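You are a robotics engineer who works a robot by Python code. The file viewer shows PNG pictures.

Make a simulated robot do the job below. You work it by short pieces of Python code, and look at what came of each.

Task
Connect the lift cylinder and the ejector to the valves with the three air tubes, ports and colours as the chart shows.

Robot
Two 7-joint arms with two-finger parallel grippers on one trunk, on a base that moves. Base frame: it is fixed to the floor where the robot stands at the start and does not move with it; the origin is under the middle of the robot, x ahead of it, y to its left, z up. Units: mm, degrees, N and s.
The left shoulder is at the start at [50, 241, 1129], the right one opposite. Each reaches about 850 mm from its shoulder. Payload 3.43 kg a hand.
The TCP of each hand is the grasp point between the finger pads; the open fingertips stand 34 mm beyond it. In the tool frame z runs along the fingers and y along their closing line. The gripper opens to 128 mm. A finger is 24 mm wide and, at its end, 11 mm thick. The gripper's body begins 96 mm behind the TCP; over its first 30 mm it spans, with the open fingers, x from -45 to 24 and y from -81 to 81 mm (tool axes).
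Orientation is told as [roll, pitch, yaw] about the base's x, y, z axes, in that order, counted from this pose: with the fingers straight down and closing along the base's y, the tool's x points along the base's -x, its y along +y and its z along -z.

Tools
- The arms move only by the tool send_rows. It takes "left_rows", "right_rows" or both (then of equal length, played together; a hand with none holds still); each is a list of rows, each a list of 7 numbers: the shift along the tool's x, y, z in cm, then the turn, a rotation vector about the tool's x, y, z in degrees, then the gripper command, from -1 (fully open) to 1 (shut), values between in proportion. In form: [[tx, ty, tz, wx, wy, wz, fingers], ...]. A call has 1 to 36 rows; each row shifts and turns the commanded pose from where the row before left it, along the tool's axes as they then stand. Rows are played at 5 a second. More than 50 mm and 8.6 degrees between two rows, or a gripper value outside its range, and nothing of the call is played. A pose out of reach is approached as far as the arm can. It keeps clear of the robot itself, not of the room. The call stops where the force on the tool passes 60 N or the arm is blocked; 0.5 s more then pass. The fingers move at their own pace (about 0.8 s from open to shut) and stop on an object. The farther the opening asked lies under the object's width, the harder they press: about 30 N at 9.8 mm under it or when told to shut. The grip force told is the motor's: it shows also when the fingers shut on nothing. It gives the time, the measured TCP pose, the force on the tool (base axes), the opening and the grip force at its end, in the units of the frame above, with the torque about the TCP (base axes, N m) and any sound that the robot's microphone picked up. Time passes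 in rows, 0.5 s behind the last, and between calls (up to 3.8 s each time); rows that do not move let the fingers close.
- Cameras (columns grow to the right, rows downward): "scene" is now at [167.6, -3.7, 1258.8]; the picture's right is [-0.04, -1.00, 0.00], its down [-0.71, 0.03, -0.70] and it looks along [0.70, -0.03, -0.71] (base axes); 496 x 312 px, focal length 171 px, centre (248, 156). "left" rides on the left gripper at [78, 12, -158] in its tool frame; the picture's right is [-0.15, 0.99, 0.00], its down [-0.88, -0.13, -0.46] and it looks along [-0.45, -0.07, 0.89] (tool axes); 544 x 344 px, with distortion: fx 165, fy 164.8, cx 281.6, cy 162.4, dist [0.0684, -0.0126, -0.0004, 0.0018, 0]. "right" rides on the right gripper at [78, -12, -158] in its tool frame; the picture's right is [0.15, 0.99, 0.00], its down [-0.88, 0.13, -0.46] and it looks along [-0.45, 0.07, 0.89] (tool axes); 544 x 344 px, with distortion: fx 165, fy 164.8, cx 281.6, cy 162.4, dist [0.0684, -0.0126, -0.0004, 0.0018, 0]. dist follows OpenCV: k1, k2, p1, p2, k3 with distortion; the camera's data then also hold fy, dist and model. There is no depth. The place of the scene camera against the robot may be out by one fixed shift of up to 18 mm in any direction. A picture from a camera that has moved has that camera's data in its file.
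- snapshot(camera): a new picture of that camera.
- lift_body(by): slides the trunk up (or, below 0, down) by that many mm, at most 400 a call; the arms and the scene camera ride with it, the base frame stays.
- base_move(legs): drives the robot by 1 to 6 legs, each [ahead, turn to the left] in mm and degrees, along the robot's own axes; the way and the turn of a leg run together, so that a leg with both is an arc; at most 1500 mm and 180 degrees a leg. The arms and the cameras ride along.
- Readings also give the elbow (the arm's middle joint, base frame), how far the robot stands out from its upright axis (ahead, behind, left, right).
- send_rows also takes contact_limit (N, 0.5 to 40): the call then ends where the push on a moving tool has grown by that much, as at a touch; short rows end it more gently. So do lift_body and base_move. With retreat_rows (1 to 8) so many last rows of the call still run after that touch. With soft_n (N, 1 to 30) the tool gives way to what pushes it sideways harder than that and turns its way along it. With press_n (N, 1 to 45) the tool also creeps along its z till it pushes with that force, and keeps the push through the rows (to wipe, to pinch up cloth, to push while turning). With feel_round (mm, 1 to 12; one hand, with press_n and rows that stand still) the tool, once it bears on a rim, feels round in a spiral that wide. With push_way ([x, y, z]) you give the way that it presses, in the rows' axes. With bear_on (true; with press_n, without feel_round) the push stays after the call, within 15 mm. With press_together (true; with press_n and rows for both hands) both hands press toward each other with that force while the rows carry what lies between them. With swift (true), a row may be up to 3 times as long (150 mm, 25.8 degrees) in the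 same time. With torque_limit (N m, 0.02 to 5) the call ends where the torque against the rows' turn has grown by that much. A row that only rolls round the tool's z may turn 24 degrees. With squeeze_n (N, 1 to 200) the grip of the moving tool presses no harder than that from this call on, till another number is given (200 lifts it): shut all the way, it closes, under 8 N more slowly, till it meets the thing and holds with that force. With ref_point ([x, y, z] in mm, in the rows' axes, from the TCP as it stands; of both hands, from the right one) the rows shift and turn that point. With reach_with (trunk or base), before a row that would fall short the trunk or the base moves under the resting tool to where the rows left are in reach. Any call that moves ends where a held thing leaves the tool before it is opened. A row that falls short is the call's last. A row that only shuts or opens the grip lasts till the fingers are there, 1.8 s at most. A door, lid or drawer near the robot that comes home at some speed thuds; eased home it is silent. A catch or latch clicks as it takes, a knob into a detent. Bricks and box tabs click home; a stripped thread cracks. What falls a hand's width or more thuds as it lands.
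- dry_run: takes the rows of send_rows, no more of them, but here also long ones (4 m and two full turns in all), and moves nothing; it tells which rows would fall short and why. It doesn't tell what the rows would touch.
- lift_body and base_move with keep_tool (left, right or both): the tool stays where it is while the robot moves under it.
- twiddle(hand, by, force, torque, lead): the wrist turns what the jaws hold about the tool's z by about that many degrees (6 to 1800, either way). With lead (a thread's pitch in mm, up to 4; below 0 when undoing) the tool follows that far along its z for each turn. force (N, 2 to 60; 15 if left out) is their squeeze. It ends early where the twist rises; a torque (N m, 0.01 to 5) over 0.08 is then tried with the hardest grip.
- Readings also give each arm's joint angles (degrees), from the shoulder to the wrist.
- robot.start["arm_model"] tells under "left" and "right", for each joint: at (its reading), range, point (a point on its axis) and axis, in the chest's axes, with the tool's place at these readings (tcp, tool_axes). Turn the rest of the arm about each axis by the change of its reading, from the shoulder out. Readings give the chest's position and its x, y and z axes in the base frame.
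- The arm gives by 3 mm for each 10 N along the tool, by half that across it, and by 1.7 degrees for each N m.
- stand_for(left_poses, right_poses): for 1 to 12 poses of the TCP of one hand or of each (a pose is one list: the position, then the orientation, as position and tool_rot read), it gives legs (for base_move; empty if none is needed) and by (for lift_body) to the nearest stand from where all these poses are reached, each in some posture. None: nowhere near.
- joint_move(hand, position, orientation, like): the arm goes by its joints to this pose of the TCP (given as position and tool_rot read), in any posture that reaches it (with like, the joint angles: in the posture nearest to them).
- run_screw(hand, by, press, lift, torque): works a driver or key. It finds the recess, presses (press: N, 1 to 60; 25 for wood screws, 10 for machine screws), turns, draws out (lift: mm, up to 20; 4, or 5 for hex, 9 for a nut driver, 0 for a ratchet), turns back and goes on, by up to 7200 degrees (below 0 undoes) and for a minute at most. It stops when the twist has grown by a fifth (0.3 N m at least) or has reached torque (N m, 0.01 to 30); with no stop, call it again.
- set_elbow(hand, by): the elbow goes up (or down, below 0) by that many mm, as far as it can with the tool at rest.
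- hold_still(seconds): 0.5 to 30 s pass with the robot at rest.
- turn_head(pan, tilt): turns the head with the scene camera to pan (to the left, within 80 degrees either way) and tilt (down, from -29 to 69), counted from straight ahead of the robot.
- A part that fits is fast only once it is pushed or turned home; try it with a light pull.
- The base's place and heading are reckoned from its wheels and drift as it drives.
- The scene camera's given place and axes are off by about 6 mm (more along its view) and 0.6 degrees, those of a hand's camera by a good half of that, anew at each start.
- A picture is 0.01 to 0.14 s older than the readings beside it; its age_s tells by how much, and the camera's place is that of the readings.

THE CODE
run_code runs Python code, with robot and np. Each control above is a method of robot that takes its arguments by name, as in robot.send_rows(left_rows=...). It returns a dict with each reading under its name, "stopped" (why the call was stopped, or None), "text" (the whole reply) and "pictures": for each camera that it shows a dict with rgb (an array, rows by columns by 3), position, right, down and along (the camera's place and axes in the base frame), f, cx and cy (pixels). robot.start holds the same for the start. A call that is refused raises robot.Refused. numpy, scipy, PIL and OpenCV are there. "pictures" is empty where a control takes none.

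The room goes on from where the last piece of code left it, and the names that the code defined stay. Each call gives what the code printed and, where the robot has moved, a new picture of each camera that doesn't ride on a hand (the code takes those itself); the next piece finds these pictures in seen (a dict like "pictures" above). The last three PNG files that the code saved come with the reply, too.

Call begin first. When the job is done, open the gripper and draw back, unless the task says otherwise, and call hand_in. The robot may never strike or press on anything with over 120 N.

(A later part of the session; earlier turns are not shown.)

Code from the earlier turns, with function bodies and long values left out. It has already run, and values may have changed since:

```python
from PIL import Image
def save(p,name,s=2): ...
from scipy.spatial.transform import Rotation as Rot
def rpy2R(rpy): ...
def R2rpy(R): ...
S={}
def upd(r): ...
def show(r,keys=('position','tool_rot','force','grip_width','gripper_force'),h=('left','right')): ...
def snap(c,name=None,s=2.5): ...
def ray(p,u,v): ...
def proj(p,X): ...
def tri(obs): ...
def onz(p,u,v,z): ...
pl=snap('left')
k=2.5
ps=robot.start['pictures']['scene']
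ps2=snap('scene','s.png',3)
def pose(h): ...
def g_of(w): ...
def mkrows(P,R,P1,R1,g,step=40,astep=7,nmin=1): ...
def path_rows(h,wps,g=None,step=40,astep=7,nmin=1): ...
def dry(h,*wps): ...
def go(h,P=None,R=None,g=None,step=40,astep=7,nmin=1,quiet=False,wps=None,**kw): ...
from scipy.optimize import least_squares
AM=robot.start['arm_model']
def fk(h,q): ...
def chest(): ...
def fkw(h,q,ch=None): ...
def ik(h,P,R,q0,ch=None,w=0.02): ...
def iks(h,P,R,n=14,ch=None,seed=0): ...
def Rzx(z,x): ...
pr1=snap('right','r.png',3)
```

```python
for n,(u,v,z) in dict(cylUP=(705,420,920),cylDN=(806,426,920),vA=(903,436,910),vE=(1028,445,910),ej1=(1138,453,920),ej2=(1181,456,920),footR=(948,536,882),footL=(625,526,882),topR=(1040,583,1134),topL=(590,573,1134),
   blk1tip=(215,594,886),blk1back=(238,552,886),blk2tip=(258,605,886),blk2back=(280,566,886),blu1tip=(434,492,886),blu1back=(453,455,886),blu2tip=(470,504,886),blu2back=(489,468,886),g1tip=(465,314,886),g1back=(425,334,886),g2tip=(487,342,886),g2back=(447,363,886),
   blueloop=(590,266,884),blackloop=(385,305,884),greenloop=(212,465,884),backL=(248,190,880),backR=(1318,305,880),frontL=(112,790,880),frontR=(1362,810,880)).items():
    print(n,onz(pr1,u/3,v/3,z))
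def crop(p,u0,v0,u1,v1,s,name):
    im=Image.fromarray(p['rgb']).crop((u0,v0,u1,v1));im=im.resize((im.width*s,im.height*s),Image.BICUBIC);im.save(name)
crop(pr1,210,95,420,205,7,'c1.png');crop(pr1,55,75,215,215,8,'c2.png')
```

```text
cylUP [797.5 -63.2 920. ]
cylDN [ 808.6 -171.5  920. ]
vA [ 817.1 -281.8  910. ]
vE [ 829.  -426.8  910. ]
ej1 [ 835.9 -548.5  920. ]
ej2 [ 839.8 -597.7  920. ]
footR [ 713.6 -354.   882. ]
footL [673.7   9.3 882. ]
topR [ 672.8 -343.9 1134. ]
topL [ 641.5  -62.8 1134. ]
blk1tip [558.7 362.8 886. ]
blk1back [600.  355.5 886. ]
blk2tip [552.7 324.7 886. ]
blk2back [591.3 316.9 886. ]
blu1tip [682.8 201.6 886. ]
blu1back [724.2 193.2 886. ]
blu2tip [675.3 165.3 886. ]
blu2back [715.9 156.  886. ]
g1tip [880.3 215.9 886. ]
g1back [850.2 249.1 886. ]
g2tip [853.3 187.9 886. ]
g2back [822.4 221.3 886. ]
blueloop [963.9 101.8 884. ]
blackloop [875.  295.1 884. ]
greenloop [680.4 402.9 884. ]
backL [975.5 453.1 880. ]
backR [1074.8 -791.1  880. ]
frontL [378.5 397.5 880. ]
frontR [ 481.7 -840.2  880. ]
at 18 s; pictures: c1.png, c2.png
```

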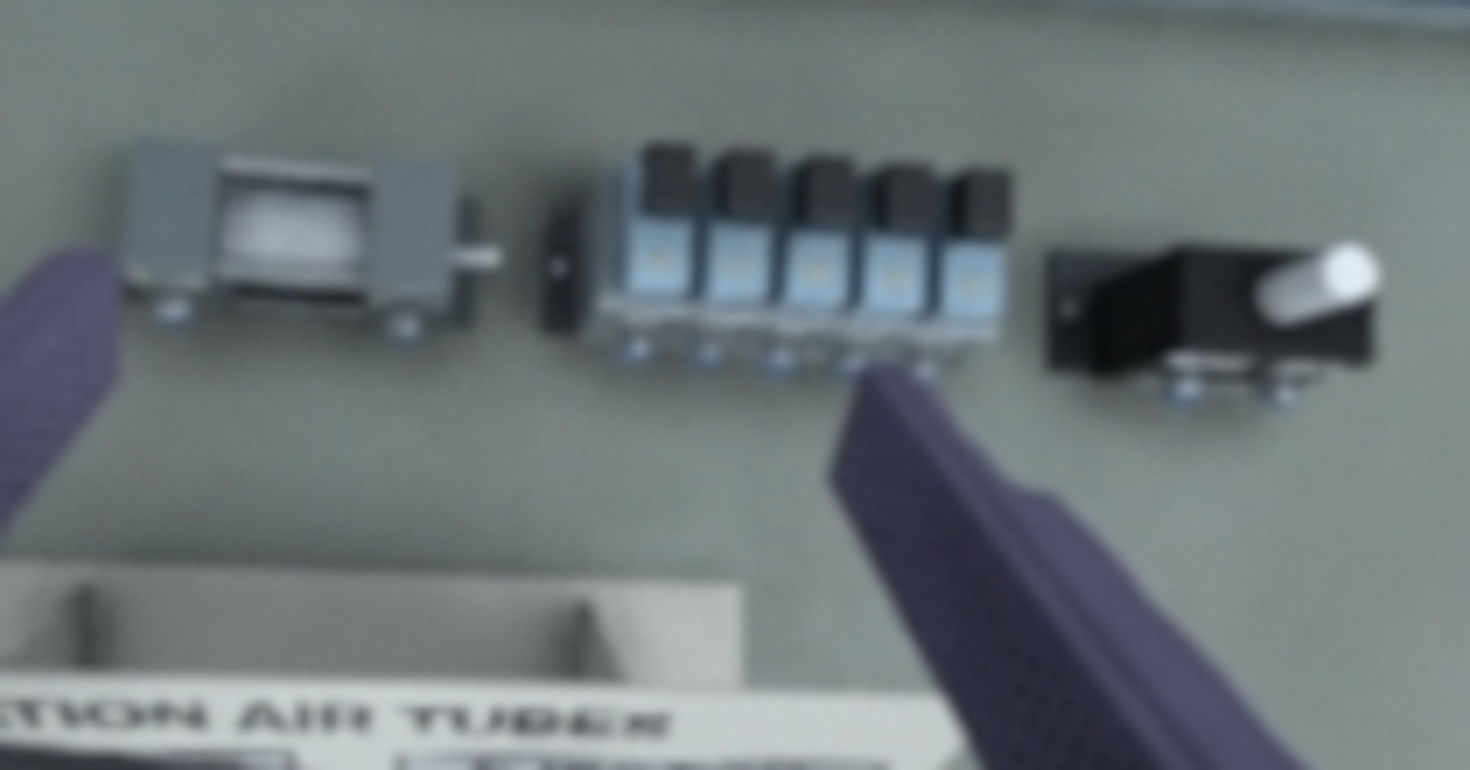

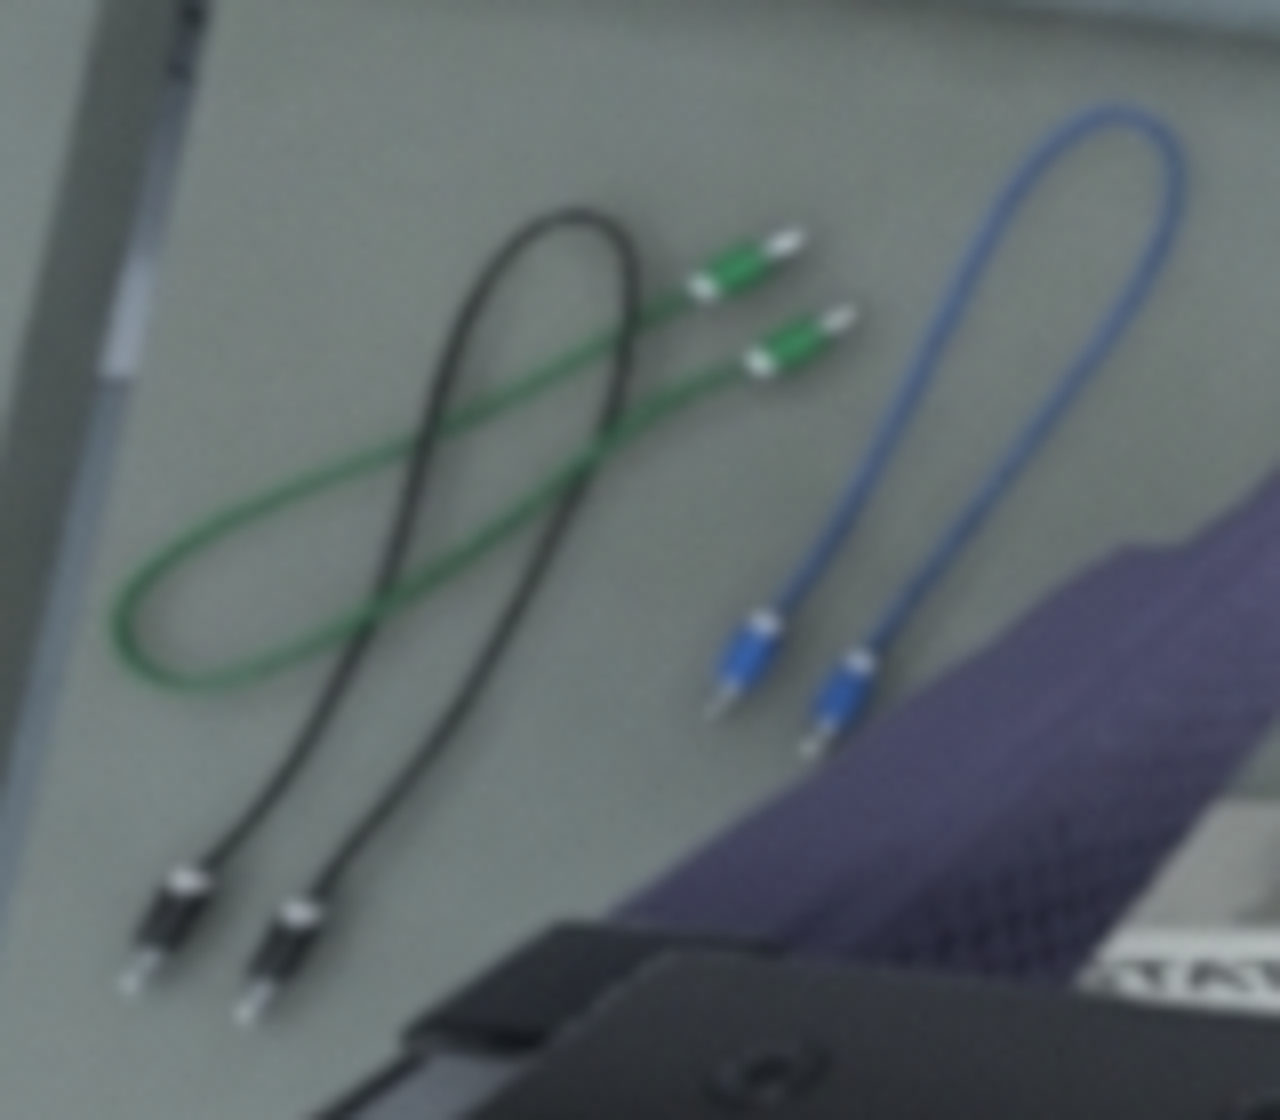

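```python
dry('left',([300,330,1250],[-20,0,0]),([280,450,1150],[-45,0,0]))
dry('left',([300,330,1250],[-20,0,0]),([330,450,1150],[-45,0,-20]))
dry('left',([330,330,1250],[0,0,0]),([330,330,1150],[0,0,0]))
```

```text
every row is in reach
left hand would fall short: row 3 (row 3: joint 6, 7 at its end (1 is at the shoulder); short by 47.0 mm and 10.0 degrees; another posture of the arm reaches the last pose; with reach_with the robot looks for a place from which the rows are in reach)
every row is in reach
at 18 s; pictures: scene
```

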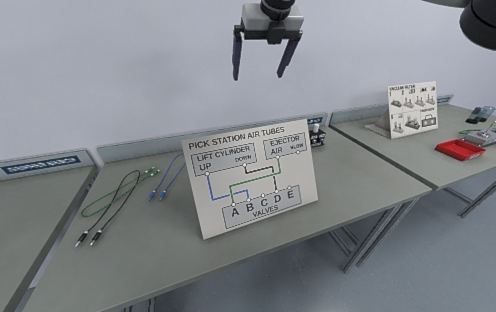

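```python
r=go('left',wps=[([300,330,1250],[-20,0,0]),([280,450,1150],[-45,0,0])])
print(S['left_joint angles'],S['stands out'])
pl2=snap('left','l.png',3)
print(pl2['position'])
```

```text
left position=[280.1, 448.2, 1149.6] tool_rot=[-45.2, -0.4, -0.2] force=[-0.4, -0.5, 0.6] grip_width=128.1 gripper_force=0.1
[-46.1, 77.2, 73.1, 93.0, -47.8, 115.2, -167.4] [730.0, 280.0, 668.0, 388.0]
[ 201.9  568.8 1250.9]
at 20 s; pictures: scene, l.png
```

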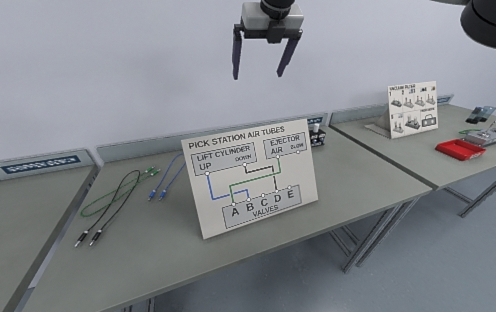

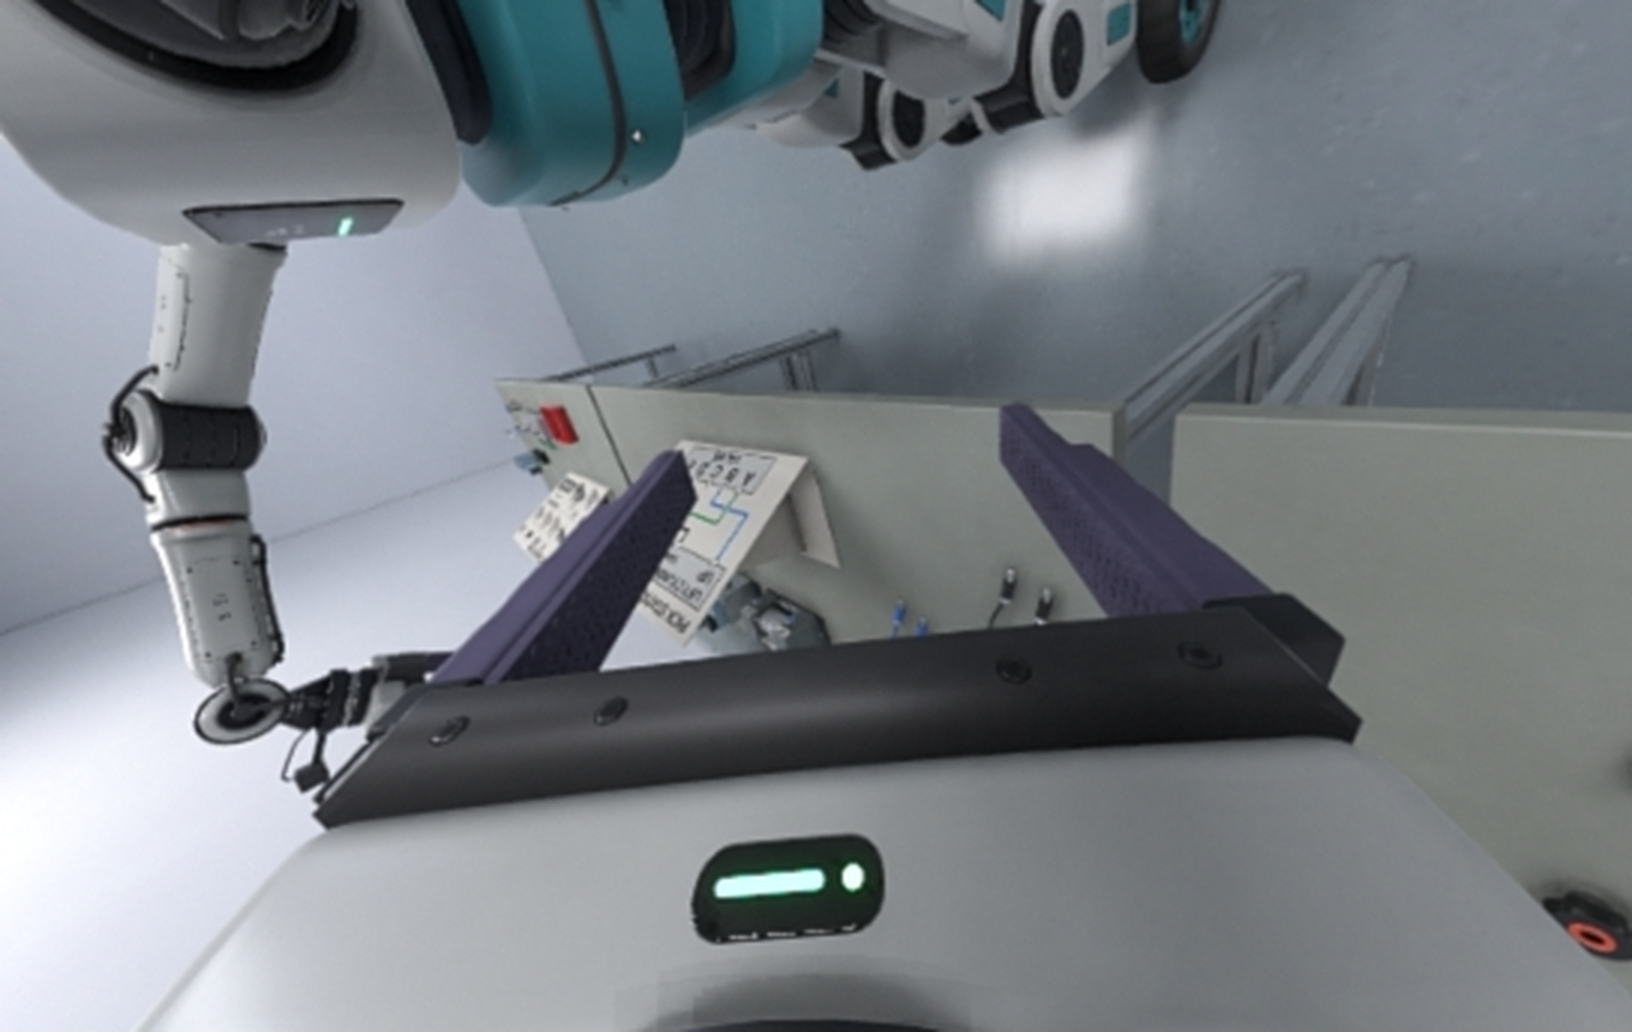

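```python
def onplane(p,u,v,n,c):
    o,d=ray(p,u,v);n=np.array(n,float);return o+d*(c-o@n)/(d@n)
for n,(u,v,y) in dict(chest=(230,246,0),chest2=(400,226,0),waist=(520,206,0),waist2=(600,195,0),waist3=(680,150,0),hip=(750,105,60),kneeR=(870,168,-100),kneeL=(1000,133,100),wheelL=(1165,83,220)).items():
    print(n,onplane(pl2,u/3,v/3,[0,1,0],y))
print('corner',tri([(pl2,1113/3,412/3),(pl,873/k,307/k),(pr1,112/3,790/3)]))
print('TL',tri([(pl2,684/3,645/3),(ps,553/k,141/k),(ps2,543/3,421/3)]))
print('footL',tri([(pl2,839/3,567/3),(pl,625/k,533/k)]))
print('BL',tri([(pl2,808/3,457/3),(ps2,610/3,717/3),(pl,580/k,436/k)]))
print('blk',tri([(pl2,1010/3,570/3),(pr1,258/3,605/3)]))
for u,v in [(1113,412),(900,403),(700,394),(590,387)]: print(onz(pl2,u/3,v/3,880))
```

```text
chest [ 157.1    0.  1266.9]
chest2 [ 152.8    0.  1173.6]
waist [ 144.6    0.  1084.5]
waist2 [ 140.2    0.  1011.6]
waist3 [106.2   0.  912.4]
hip [ 81.5  60.  855.8]
kneeR [ 123.  -100.   508.5]
kneeL [120.7 100.  444.3]
wheelL [ 94.1 220.  173.8]
corner (array([362.9, 430.7, 847.5]), [0.7, 1.1, 0.9])
TL (array([ 634.6,   44.9, 1123.7]), [12.2, 7.5, 4.9])
footL (array([673.5,  49.9, 851.1]), [0.1, 0.1])
BL (array([484.5,  30.7, 854.9]), [3.7, 3.6, 0.1])
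blk (array([546.8, 349.9, 857.9]), [0.0, 0.0])
[349.7 442.5 880. ]
[365.3 241.6 880. ]
[ 401.2 -189.4  880. ]
[ 443.3 -736.3  880. ]
at 20 s; pictures: none, as the robot has not moved
```

```python
wp=[([330,350,1200],[-10,0,10]),([430,260,1120],[0,0,60]),([430,250,1050],Rzx([-.3,0,-.95],[0,-1,0]))]
dry('left',*wp)
r=go('left',wps=wp)
print(S['left_joint angles'],S['left_elbow'])
pl3=snap('left','l.png',3)
print(pl3['position'])
```

```text
every row is in reach
left position=[431.1, 251.7, 1048.6] tool_rot=[17.9, -0.3, 90.0] force=[0.2, -0.1, 0.1] grip_width=128.1 gripper_force=0.2
[-58.7, 140.5, 52.7, 91.1, -54.5, 88.8, -51.1] [269.6, 425.8, 1344.3]
[ 468.3  172.7 1202.4]
at 25 s; pictures: scene, l.png
```

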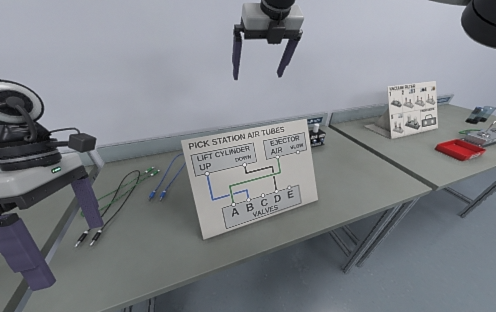

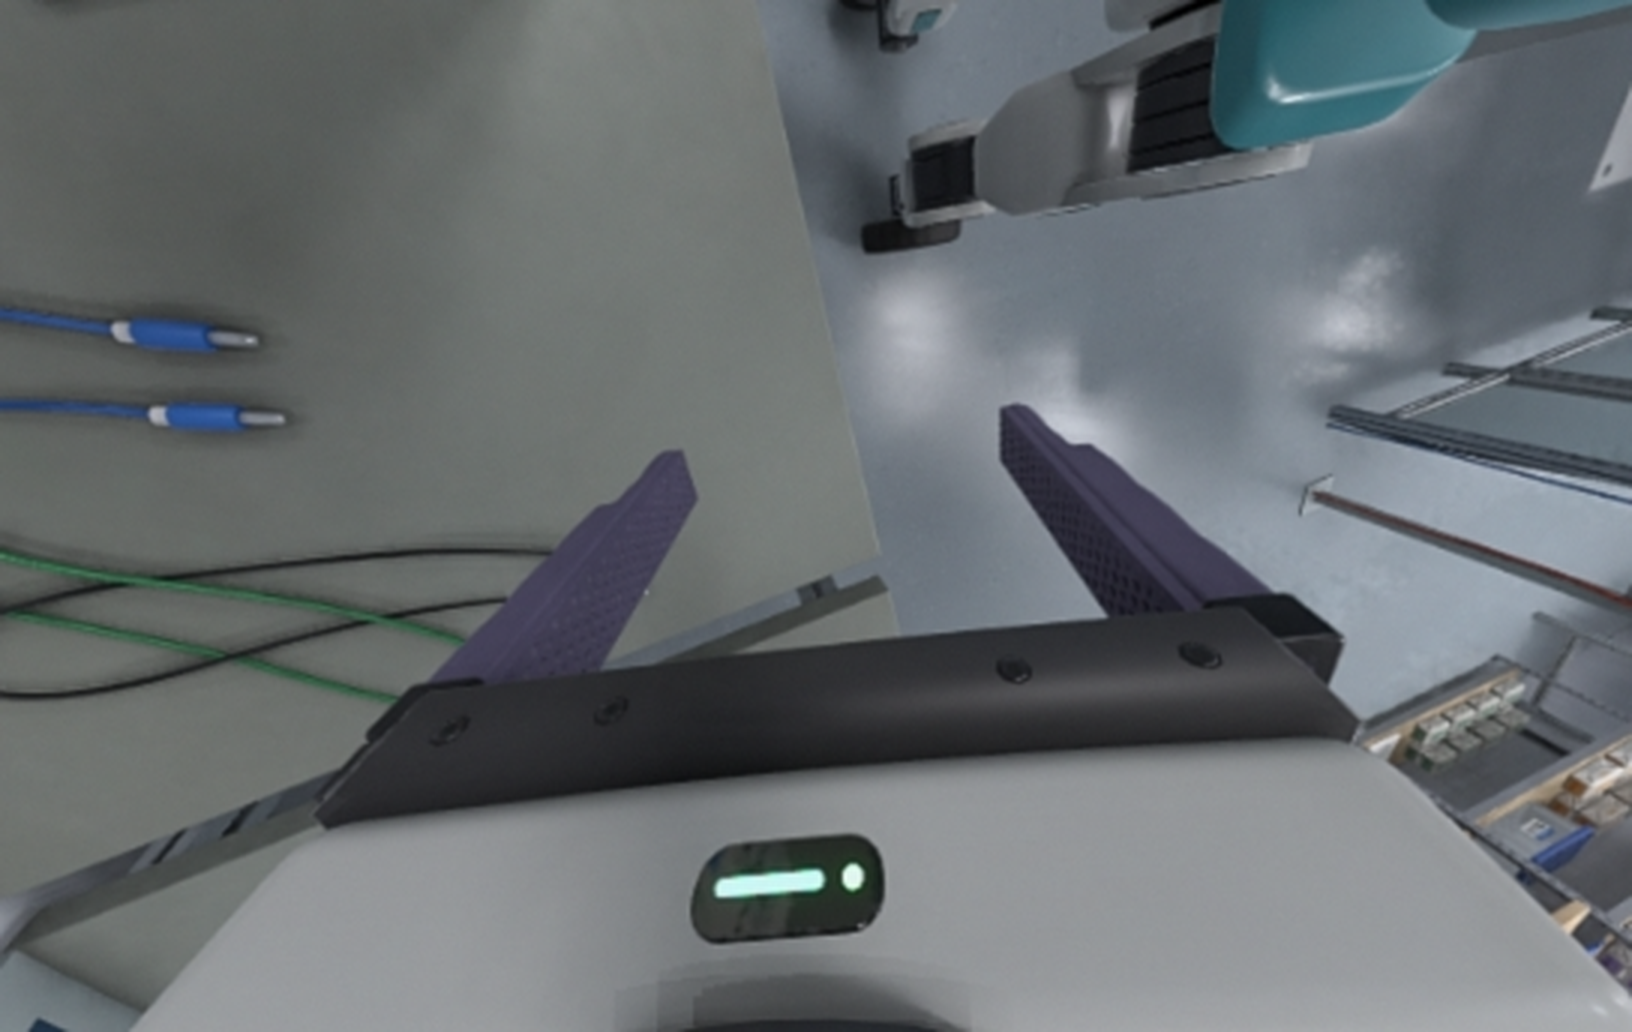

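```python
for n,(u,v,x) in dict(hipteal=(1235,148,80),hipteal2=(1390,120,-60),leg=(1305,170,-50),leg2=(1020,213,100),knee=(905,222,120),wheel=(870,252,150)).items():
    print(n,onplane(pl3,u/3,v/3,[1,0,0],x))
print(tri([(pl3,258/3,341/3),(pr1,470/3,504/3)]))
print(tri([(pl3,285/3,419/3),(pr1,434/3,492/3)]))
print(tri([(pl3,878/3,556/3),(pl2,1113/3,412/3),(pl,873/k,307/k)]))
for u,v in [(258,341),(211,337),(132,331),(112,330),(285,419),(241,417),(166,415),(149,415),(170,322),(170,352)]: print(onz(pl3,u/3,v/3,858))
for u,v in [(757,5),(800,200),(878,556)]: print(onz(pl3,u/3,v/3,851))
```

```text
hipteal [ 80.  170.2 879.2]
hipteal2 [-60.  172.  876.9]
leg [-50.  195.4 835.2]
leg2 [100.  189.5 669.1]
knee [120.  180.3 413.6]
wheel [150.  215.1 330.8]
(array([675.1, 186.6, 850.4]), [0.8, 0.8])
(array([683.8, 224.9, 852.4]), [0.3, 0.3])
(array([363.1, 431.9, 849.8]), [2.3, 1.3, 2.2])
[669.9 185.7 858. ]
[685.4 181.  858. ]
[710.2 173.8 858. ]
[716.3 172.3 858. ]
[680.6 224.2 858. ]
[696.1 219.5 858. ]
[721.5 212.4 858. ]
[727.1 211.1 858. ]
[695.4 172.3 858. ]
[703.1 184.9 858. ]
[388.4  67.6 851. ]
[382.2 154.6 851. ]
[363.8 433.7 851. ]
at 25 s; pictures: none, as the robot has not moved
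```

```python
wr=[([520,-260,1300],[0,35,-179]),([380,-330,1220],[0,0,-120]),([260,-330,1100],[0,0,-90])]
dry('right',*wr)
wl=[([430,330,1250],[0,0,100])]
dry('left',*wl)
r=go('right',wps=wr);print(S['right_joint angles'],S['right_elbow'])
r=go('left',wps=wl);print(S['left_joint angles'],S['left_elbow'],S['stands out'])
upd(robot.turn_head(pan=-78,tilt=35));snap('scene','s.png',2)
upd(robot.turn_head(pan=10,tilt=45));
```

```text
every row is in reach
every row is in reach
right position=[260.0, -329.5, 1098.8] tool_rot=[0.1, 0.4, -90.1] force=[0.0, 0.1, 0.2] grip_width=127.9 gripper_force=0.1
[141.5, 87.7, -113.8, 138.5, -67.2, 106.1, -36.1] [76.8, -550.6, 1242.7]
left position=[430.5, 330.5, 1249.6] tool_rot=[-0.1, 0.2, 100.5] force=[-0.1, 0.0, -1.0] grip_width=128.1 gripper_force=0.2
[-32.9, 130.5, 56.7, 87.2, -56.5, 104.9, -48.0] [175.9, 465.7, 1395.6] [511.0, 280.0, 538.0, 613.0]
at 35 s; pictures: scene, s.png
```

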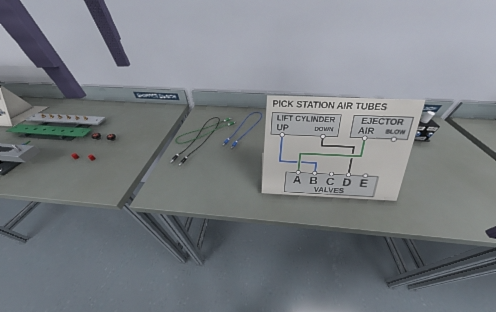

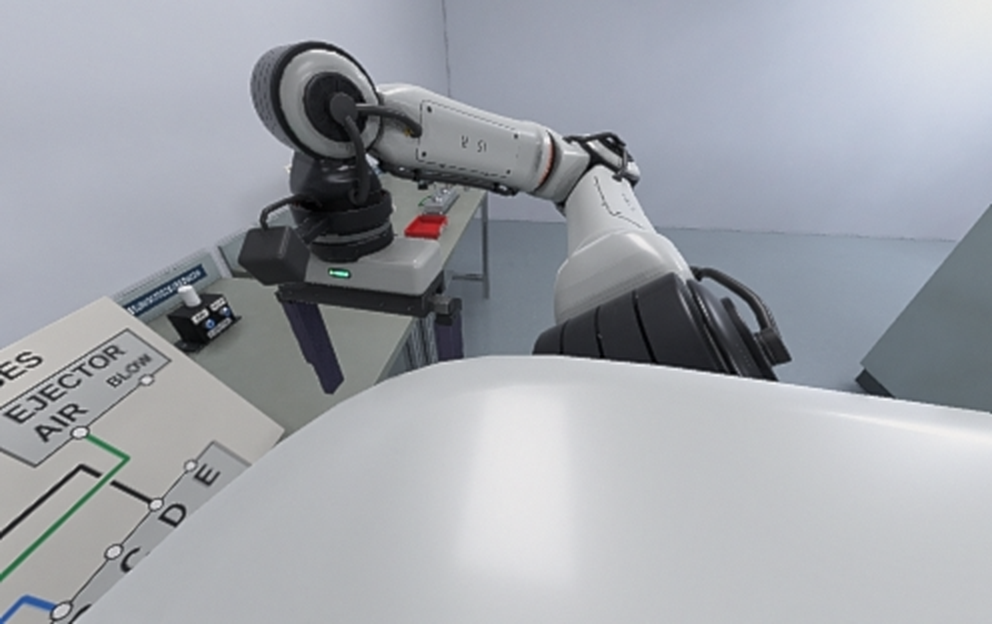

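```python
r=upd(robot.base_move(legs=[[0,-18],[155,0],[0,-17]]));print(r['text'])
upd(robot.turn_head(pan=45,tilt=50));
```

```text
t: 38.3
left_position: [691.6, -26.6, 1249.9]
left_tool_rot: [0.0, -0.1, 65.3]
left_force: [0.7, 0.1, -0.1]
left_ft_torque: [0.03, -0.01, -0.03]
left_grip_width: 128.1
left_gripper_force: 0.1
left_joint angles: [-32.9, 130.7, 56.4, 87.2, -56.4, 105.0, -48.1]
left_elbow: [562.5, 229.0, 1396.9]
right_position: [174.5, -467.8, 1099.4]
right_tool_rot: [0.0, 0.4, -125.3]
right_force: [0.2, 0.5, 0.3]
right_ft_torque: [-0.01, 0.01, 0.03]
right_grip_width: 127.9
right_gripper_force: 0.2
right_joint angles: [141.3, 87.5, -113.7, 138.4, -67.1, 106.0, -35.9]
right_elbow: [-100.4, -545.5, 1244.8]
trunk travel left (down, up): [-395.0, 6.0]
robot x, y, heading: [152.6, -52.8, -34.9]
stands out: [511.0, 280.0, 537.0, 613.0]
chest position: [149.7, -50.4, 1222.8]
chest axes: [[0.8183, -0.5747, 0.0001], [0.5747, 0.8183, 0.0003], [-0.0002, -0.0002, 1.0]]
head pan, tilt: [10.0, 45.0]
at 40 s; pictures: scene
```

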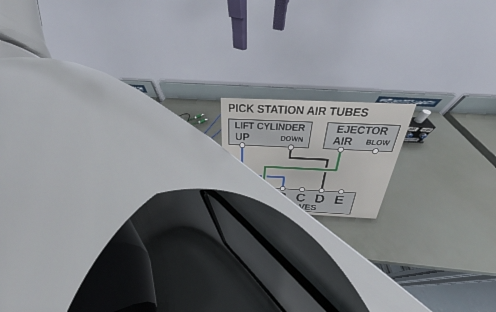

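```python
VW={}
def view(name,s=3,c='left'):
    p=snap(c,name+'.png' if s else None,s or 1);p['P'],p['R']=pose(c);p['base']=list(S['robot x, y, heading']);VW[name]=p;return p
def st(h='left'): print('q',S[h+'_joint angles'],'elbow',S[h+'_elbow'],'chest z',S['chest position'][2])
w=[([700,50,1250],[0,15,140]),([720,100,1200],[0,25,180])]
dry('left',*w)
r=go('left',wps=w);st()
view('v1')
w=[([700,230,1050],[0,25,180])]
dry('left',*w)
r=go('left',wps=w);st()
view('v2');
```

```text
every row is in reach
left position=[720.3, 99.6, 1200.9] tool_rot=[0.1, 24.8, 179.9] force=[0.7, -0.1, 1.0] grip_width=128.1 gripper_force=0.1
q [-5.1, 99.8, 38.4, 118.0, -88.2, 104.1, 64.4] elbow [522.9, 352.7, 1288.9] chest z 1224.7
every row is in reach
left position=[700.9, 232.0, 1049.9] tool_rot=[0.0, 25.3, 180.0] force=[0.0, 0.0, 0.0] grip_width=128.1 gripper_force=0.0
q [-40.4, 56.4, 69.3, 129.9, -114.2, 104.1, 37.1] elbow [406.7, 393.9, 1101.5] chest z 1223.9
at 45 s; pictures: scene, v1.png, v2.png
```

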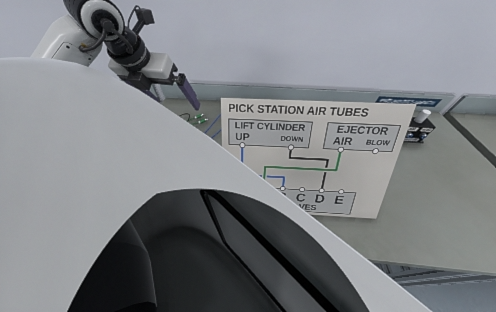

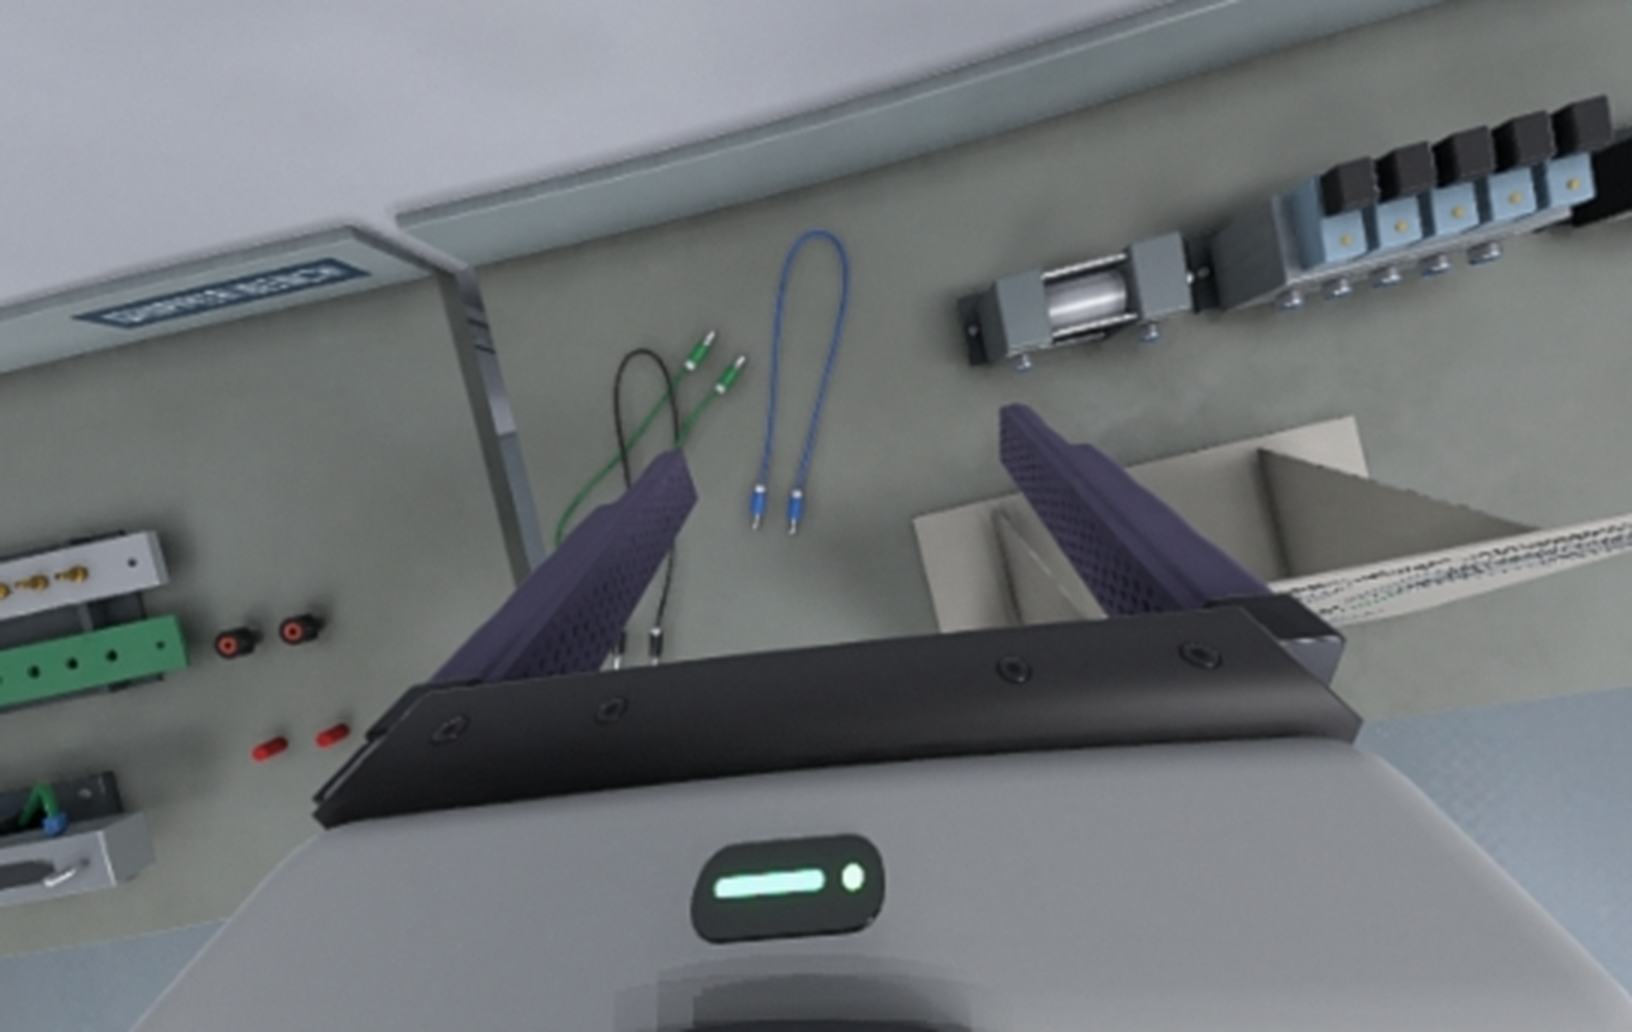

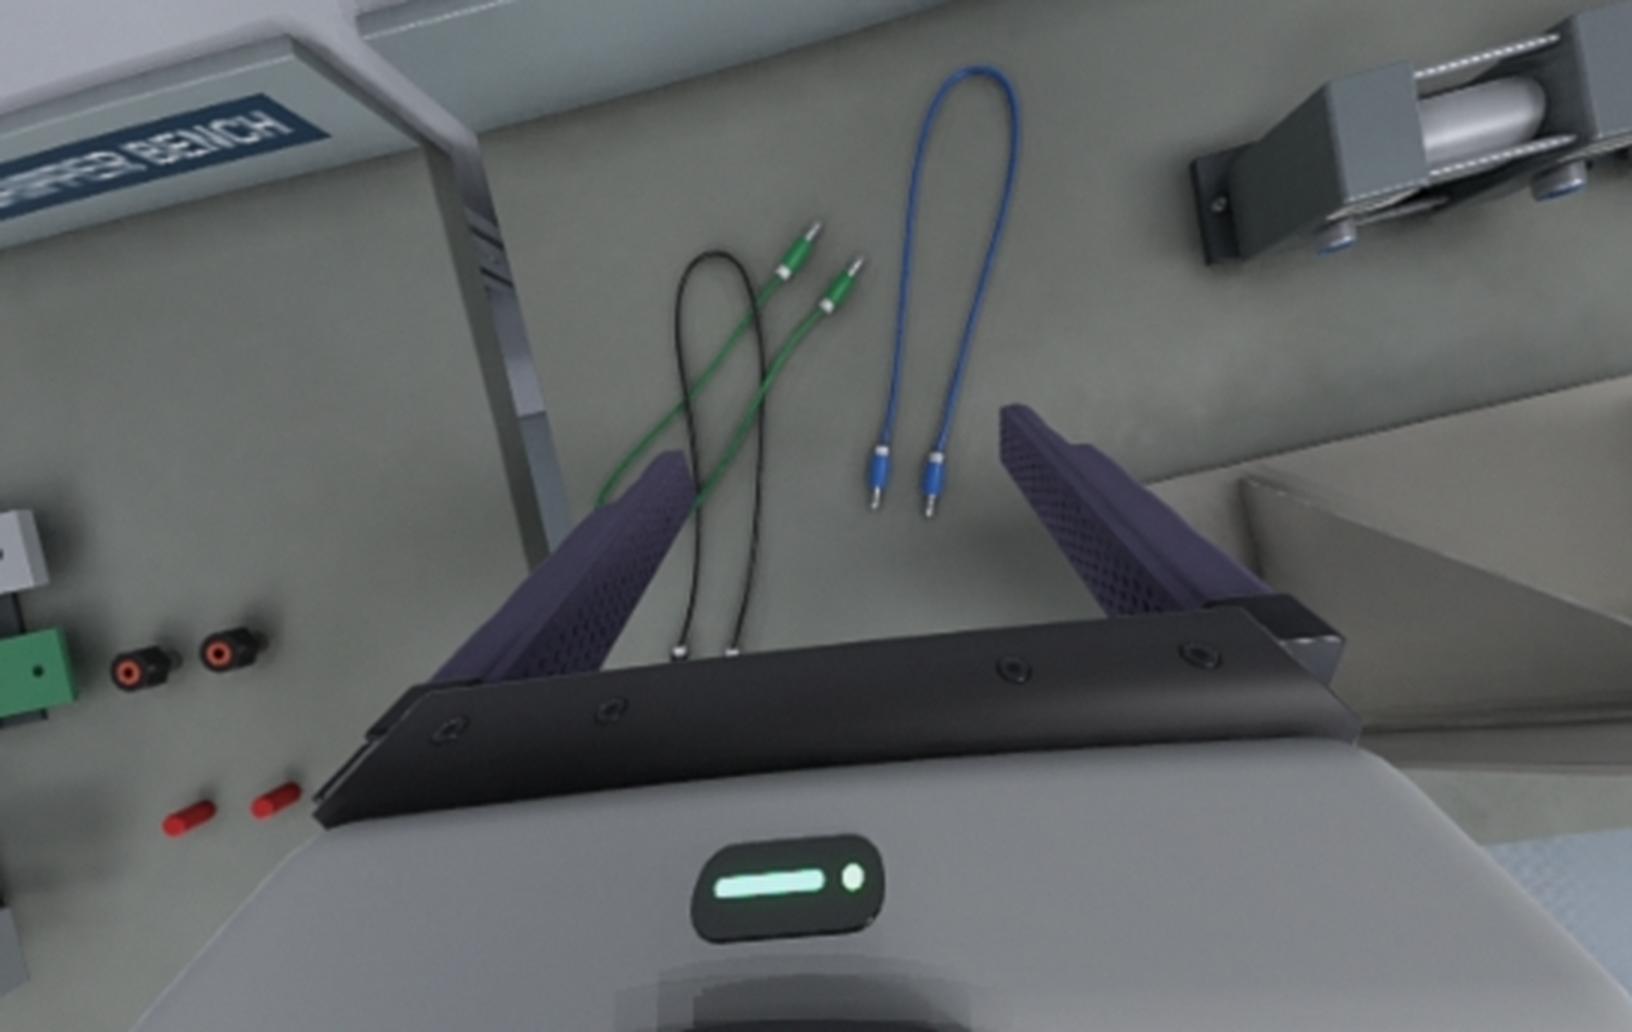

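```python
v1,v2=VW['v1'],VW['v2']
def T(*o): return tri([(VW[n] if isinstance(n,str) else n,u/3,v/3) for n,u,v in o])
print('UPmouth',T(('v1',1024,369),('v2',1336,249)))
print('DNmouth',T(('v1',1150,339),('v2',1563,192)))
print('screwL',T(('v1',972,330),('v2',1219,204)))
print('cyltop FL',T(('v1',1013,351),('v2',1345,203)),T(('v1',997,279),('v2',1329,84)))
print('bluetip',T(('v1',793,533),('v2',930,516)),T(('v1',756,528),('v2',876,508)))
print('greentip',T(('v1',713,333),('v2',818,223)),T(('v1',743,357),('v2',861,259)))
print('nut',T(('v1',233,644),('v2',128,672)))
for u,v in [(915,518),(1353,418),(1260,450),(997,510)]: print(onz(v1,u/3,v/3,853))
for u,v in [(1290,305),(1337,294),(1386,283),(1435,271),(1486,259)]: print(onz(v1,u/3,v/3,925))
crop(v2,190,65,300,180,10,'c1.png')
```

```text
UPmouth (array([793.9, -60.4, 896.5]), [0.2, 0.2])
DNmouth (array([ 802.6, -169.7,  899.2]), [0.2, 0.2])
screwL (array([845.7, -25.5, 860.6]), [0.3, 0.3])
cyltop FL (array([808.5, -44.5, 922.3]), [1.5, 1.5]) (array([869.3, -36.7, 926.7]), [0.0, 0.0])
bluetip (array([663.4, 185. , 855.4]), [0.1, 0.1]) (array([674.2, 223.7, 856.2]), [0.1, 0.1])
greentip (array([883.5, 238.4, 858.5]), [0.2, 0.2]) (array([855.1, 211.2, 856.2]), [0.0, 0.0])
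nut (array([629.9, 764.6, 885.1]), [0.3, 0.3])
[662.6  54.2 853. ]
[ 706.  -362.3  853. ]
[ 687.2 -281.6  853. ]
[660.2 -30.5 853. ]
[ 807.2 -262.8  925. ]
[ 809.7 -296.8  925. ]
[ 811.9 -331.4  925. ]
[ 814.9 -365.4  925. ]
[ 817.6 -400.1  925. ]
at 45 s; pictures: c1.png
```

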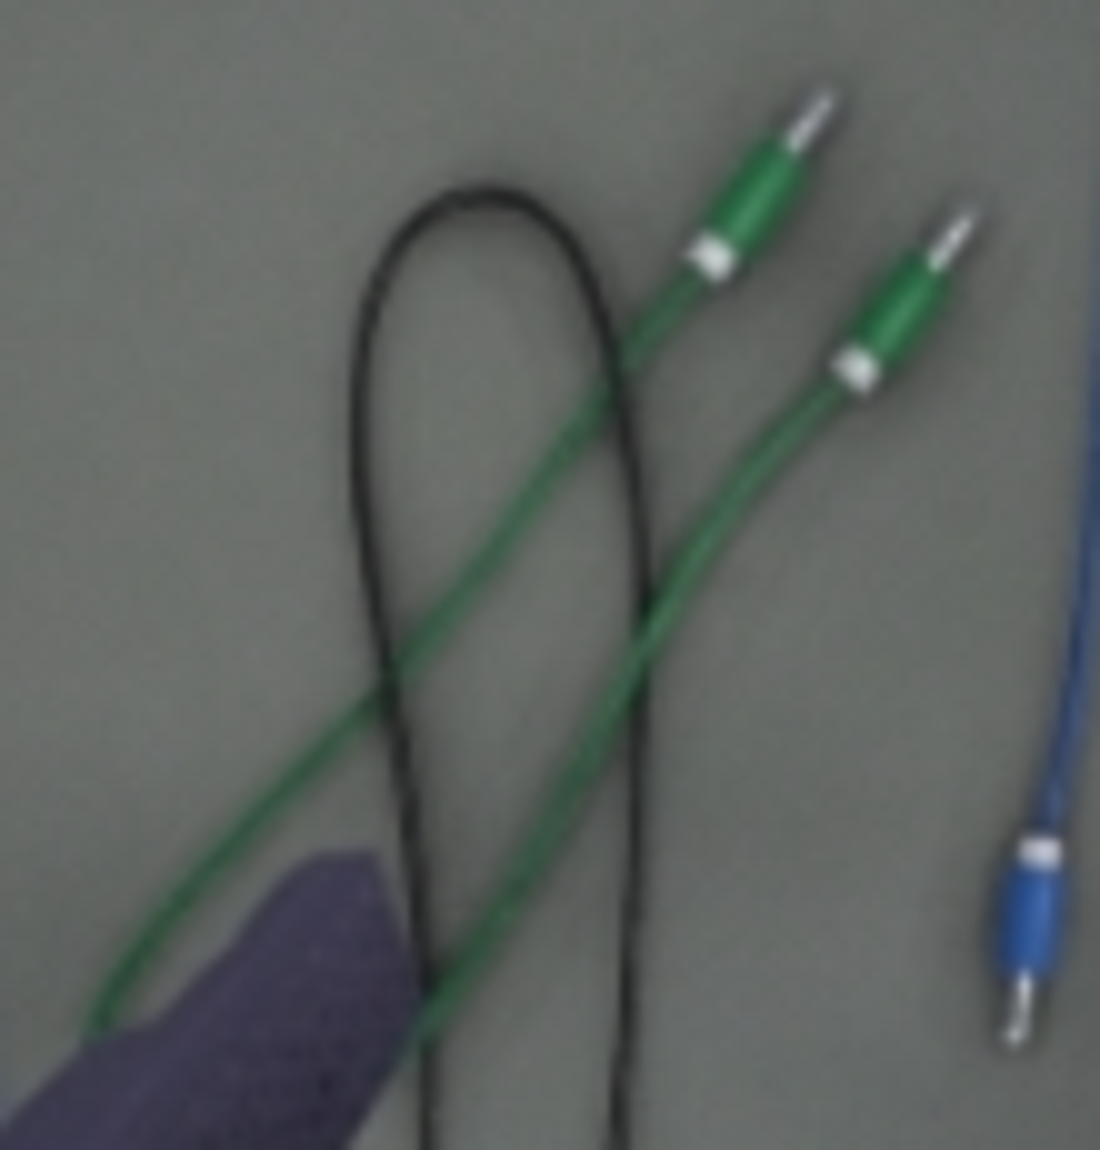

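```python
ZT=849.
def chart_pts():
    BL=np.array([474,35,851.]);TL=np.array([626,50,1125.]);d=np.array([43.4,-416.5,0])*420/418.8
    pts=[BL+(TL-BL)*a+d*b for a in np.linspace(0,1,32) for b in np.linspace(0,1,43)]
    for b in (0.2,0.8):
        A=BL+d*b;B=TL+d*b;C=np.array([662.6,54.2,853])+d*b
        for a in np.linspace(0,1,25):
            for c in np.linspace(0,1,8): pts.append((A+(B-A)*a)*(1-c)+(C+(B-C)*a)*c)
    return np.array(pts)
CH=chart_pts()
def segd(pts,a,b):
    t=np.clip((pts-a)@(b-a)/((b-a)@(b-a)),0,1);return np.linalg.norm(pts-a-t[:,None]*(b-a),axis=1).min()
def boxd(pts,P,R,lo,hi):
    l=(pts-P)@R;return np.linalg.norm(np.maximum(0,np.maximum(np.array(lo)-l,l-np.array(hi))),axis=1).min()
def hand_clear(P,R,pts=None,w=128):
    pts=CH if pts is None else pts;P=np.array(P,float);R=rpy2R(R) if np.ndim(R)==1 else R
    return dict(fing=round(boxd(pts,P,R,[-13,-w/2-18,-96],[13,w/2+18,34])),body=round(boxd(pts,P,R,[-46,-85,-165],[35,85,-96])),cam=round(boxd(pts,P,R,[30,-15,-215],[110,40,-140])),wrist=round(segd(pts,P-R[:,2]*165,P-R[:,2]*240)-52))
def clear(h='left',q=None,ch=None):
    q=S[h+'_joint angles'] if q is None else q
    P,R,pts=fkw(h,q,ch);d=hand_clear(P,R)
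    d['fore']=round(segd(CH,pts[3],pts[5])-55);d['upper']=round(segd(CH,pts[1],pts[3])-65);return d
print(clear())
Rv=Rzx([.5,-.75,-.42],[0,0,1]);Pv=[760,10,985]
print(R2rpy(Rv),hand_clear(Pv,Rv))
for m,q in iks('left',Pv,Rv)[:6]: print(round(m),q,fkw('left',q)[2][3],clear('left',q))
dry('left',([750,150,1050],Rv),(Pv,Rv))
```

```text
{'fing': 101, 'body': 96, 'cam': 160, 'wrist': 143, 'fore': 174, 'upper': 243}
[ -0.   65.  123.7] {'fing': 29, 'body': 24, 'cam': 49, 'wrist': 65}
26 [-16.5  31.5  33.7 118.3  73.5 -58.8 145.9] [382.7 291.4 971.3] {'fing': 29, 'body': 24, 'cam': 49, 'wrist': 65, 'fore': 88, 'upper': 208}
26 [-36.8  55.6  30.  118.3 -95.6  30.4 -26.2] [ 411.3  381.6 1080.1] {'fing': 29, 'body': 24, 'cam': 49, 'wrist': 65, 'fore': 88, 'upper': 239}
26 [  -8.9   22.    37.7  118.4 -111.5   70.2  -38.4] [381.5 238.4 941.9] {'fing': 29, 'body': 24, 'cam': 49, 'wrist': 65, 'fore': 88, 'upper': 172}
26 [ -21.4   37.8   31.8  118.4 -103.6   51.4  -31.5] [386.9 321.4 995.7] {'fing': 29, 'body': 24, 'cam': 49, 'wrist': 65, 'fore': 88, 'upper': 222}
26 [-37.9  56.7  30.1 118.4 -95.2  29.2 -25.9] [ 413.2  383.9 1085.5] {'fing': 29, 'body': 24, 'cam': 49, 'wrist': 65, 'fore': 88, 'upper': 239}
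26 [-34.6  53.4  29.8 118.4 -96.7  33.1 -26.6] [ 407.3  376.1 1068.4] {'fing': 29, 'body': 24, 'cam': 49, 'wrist': 65, 'fore': 88, 'upper': 238}
every row is in reach
at 45 s; pictures: scene
```

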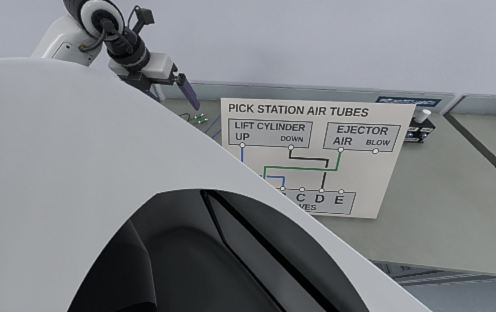

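```python
r=go('left',[760,130,1040],Rv);st();print(clear())
if S['left_elbow'][2]>1000:
    r=go('left',[775,30,985],Rv,step=25);st();print(clear())
p=view('v3')
```

```text
left position=[757.0, 127.4, 1038.0] tool_rot=[0.0, 65.2, 123.7] force=[0.7, -1.5, -0.2] grip_width=128.1 gripper_force=0.0
q [-26.5, 37.9, 56.5, 112.7, -85.8, 68.8, -42.9] elbow [371.6, 341.3, 1009.4] chest z 1223.9
{'fing': 91, 'body': 94, 'cam': 148, 'wrist': 157, 'fore': 201, 'upper': 233}
left position=[776.5, 31.9, 984.5] tool_rot=[-0.4, 64.5, 123.4] force=[-0.3, -0.8, 1.6] grip_width=128.1 gripper_force=0.2
q [-18.8, 37.1, 34.7, 114.0, -100.7, 55.7, -36.4] elbow [394.0, 315.1, 992.6] chest z 1223.9
{'fing': 54, 'body': 48, 'cam': 74, 'wrist': 89, 'fore': 111, 'upper': 216}
at 49 s; pictures: scene, v3.png
```

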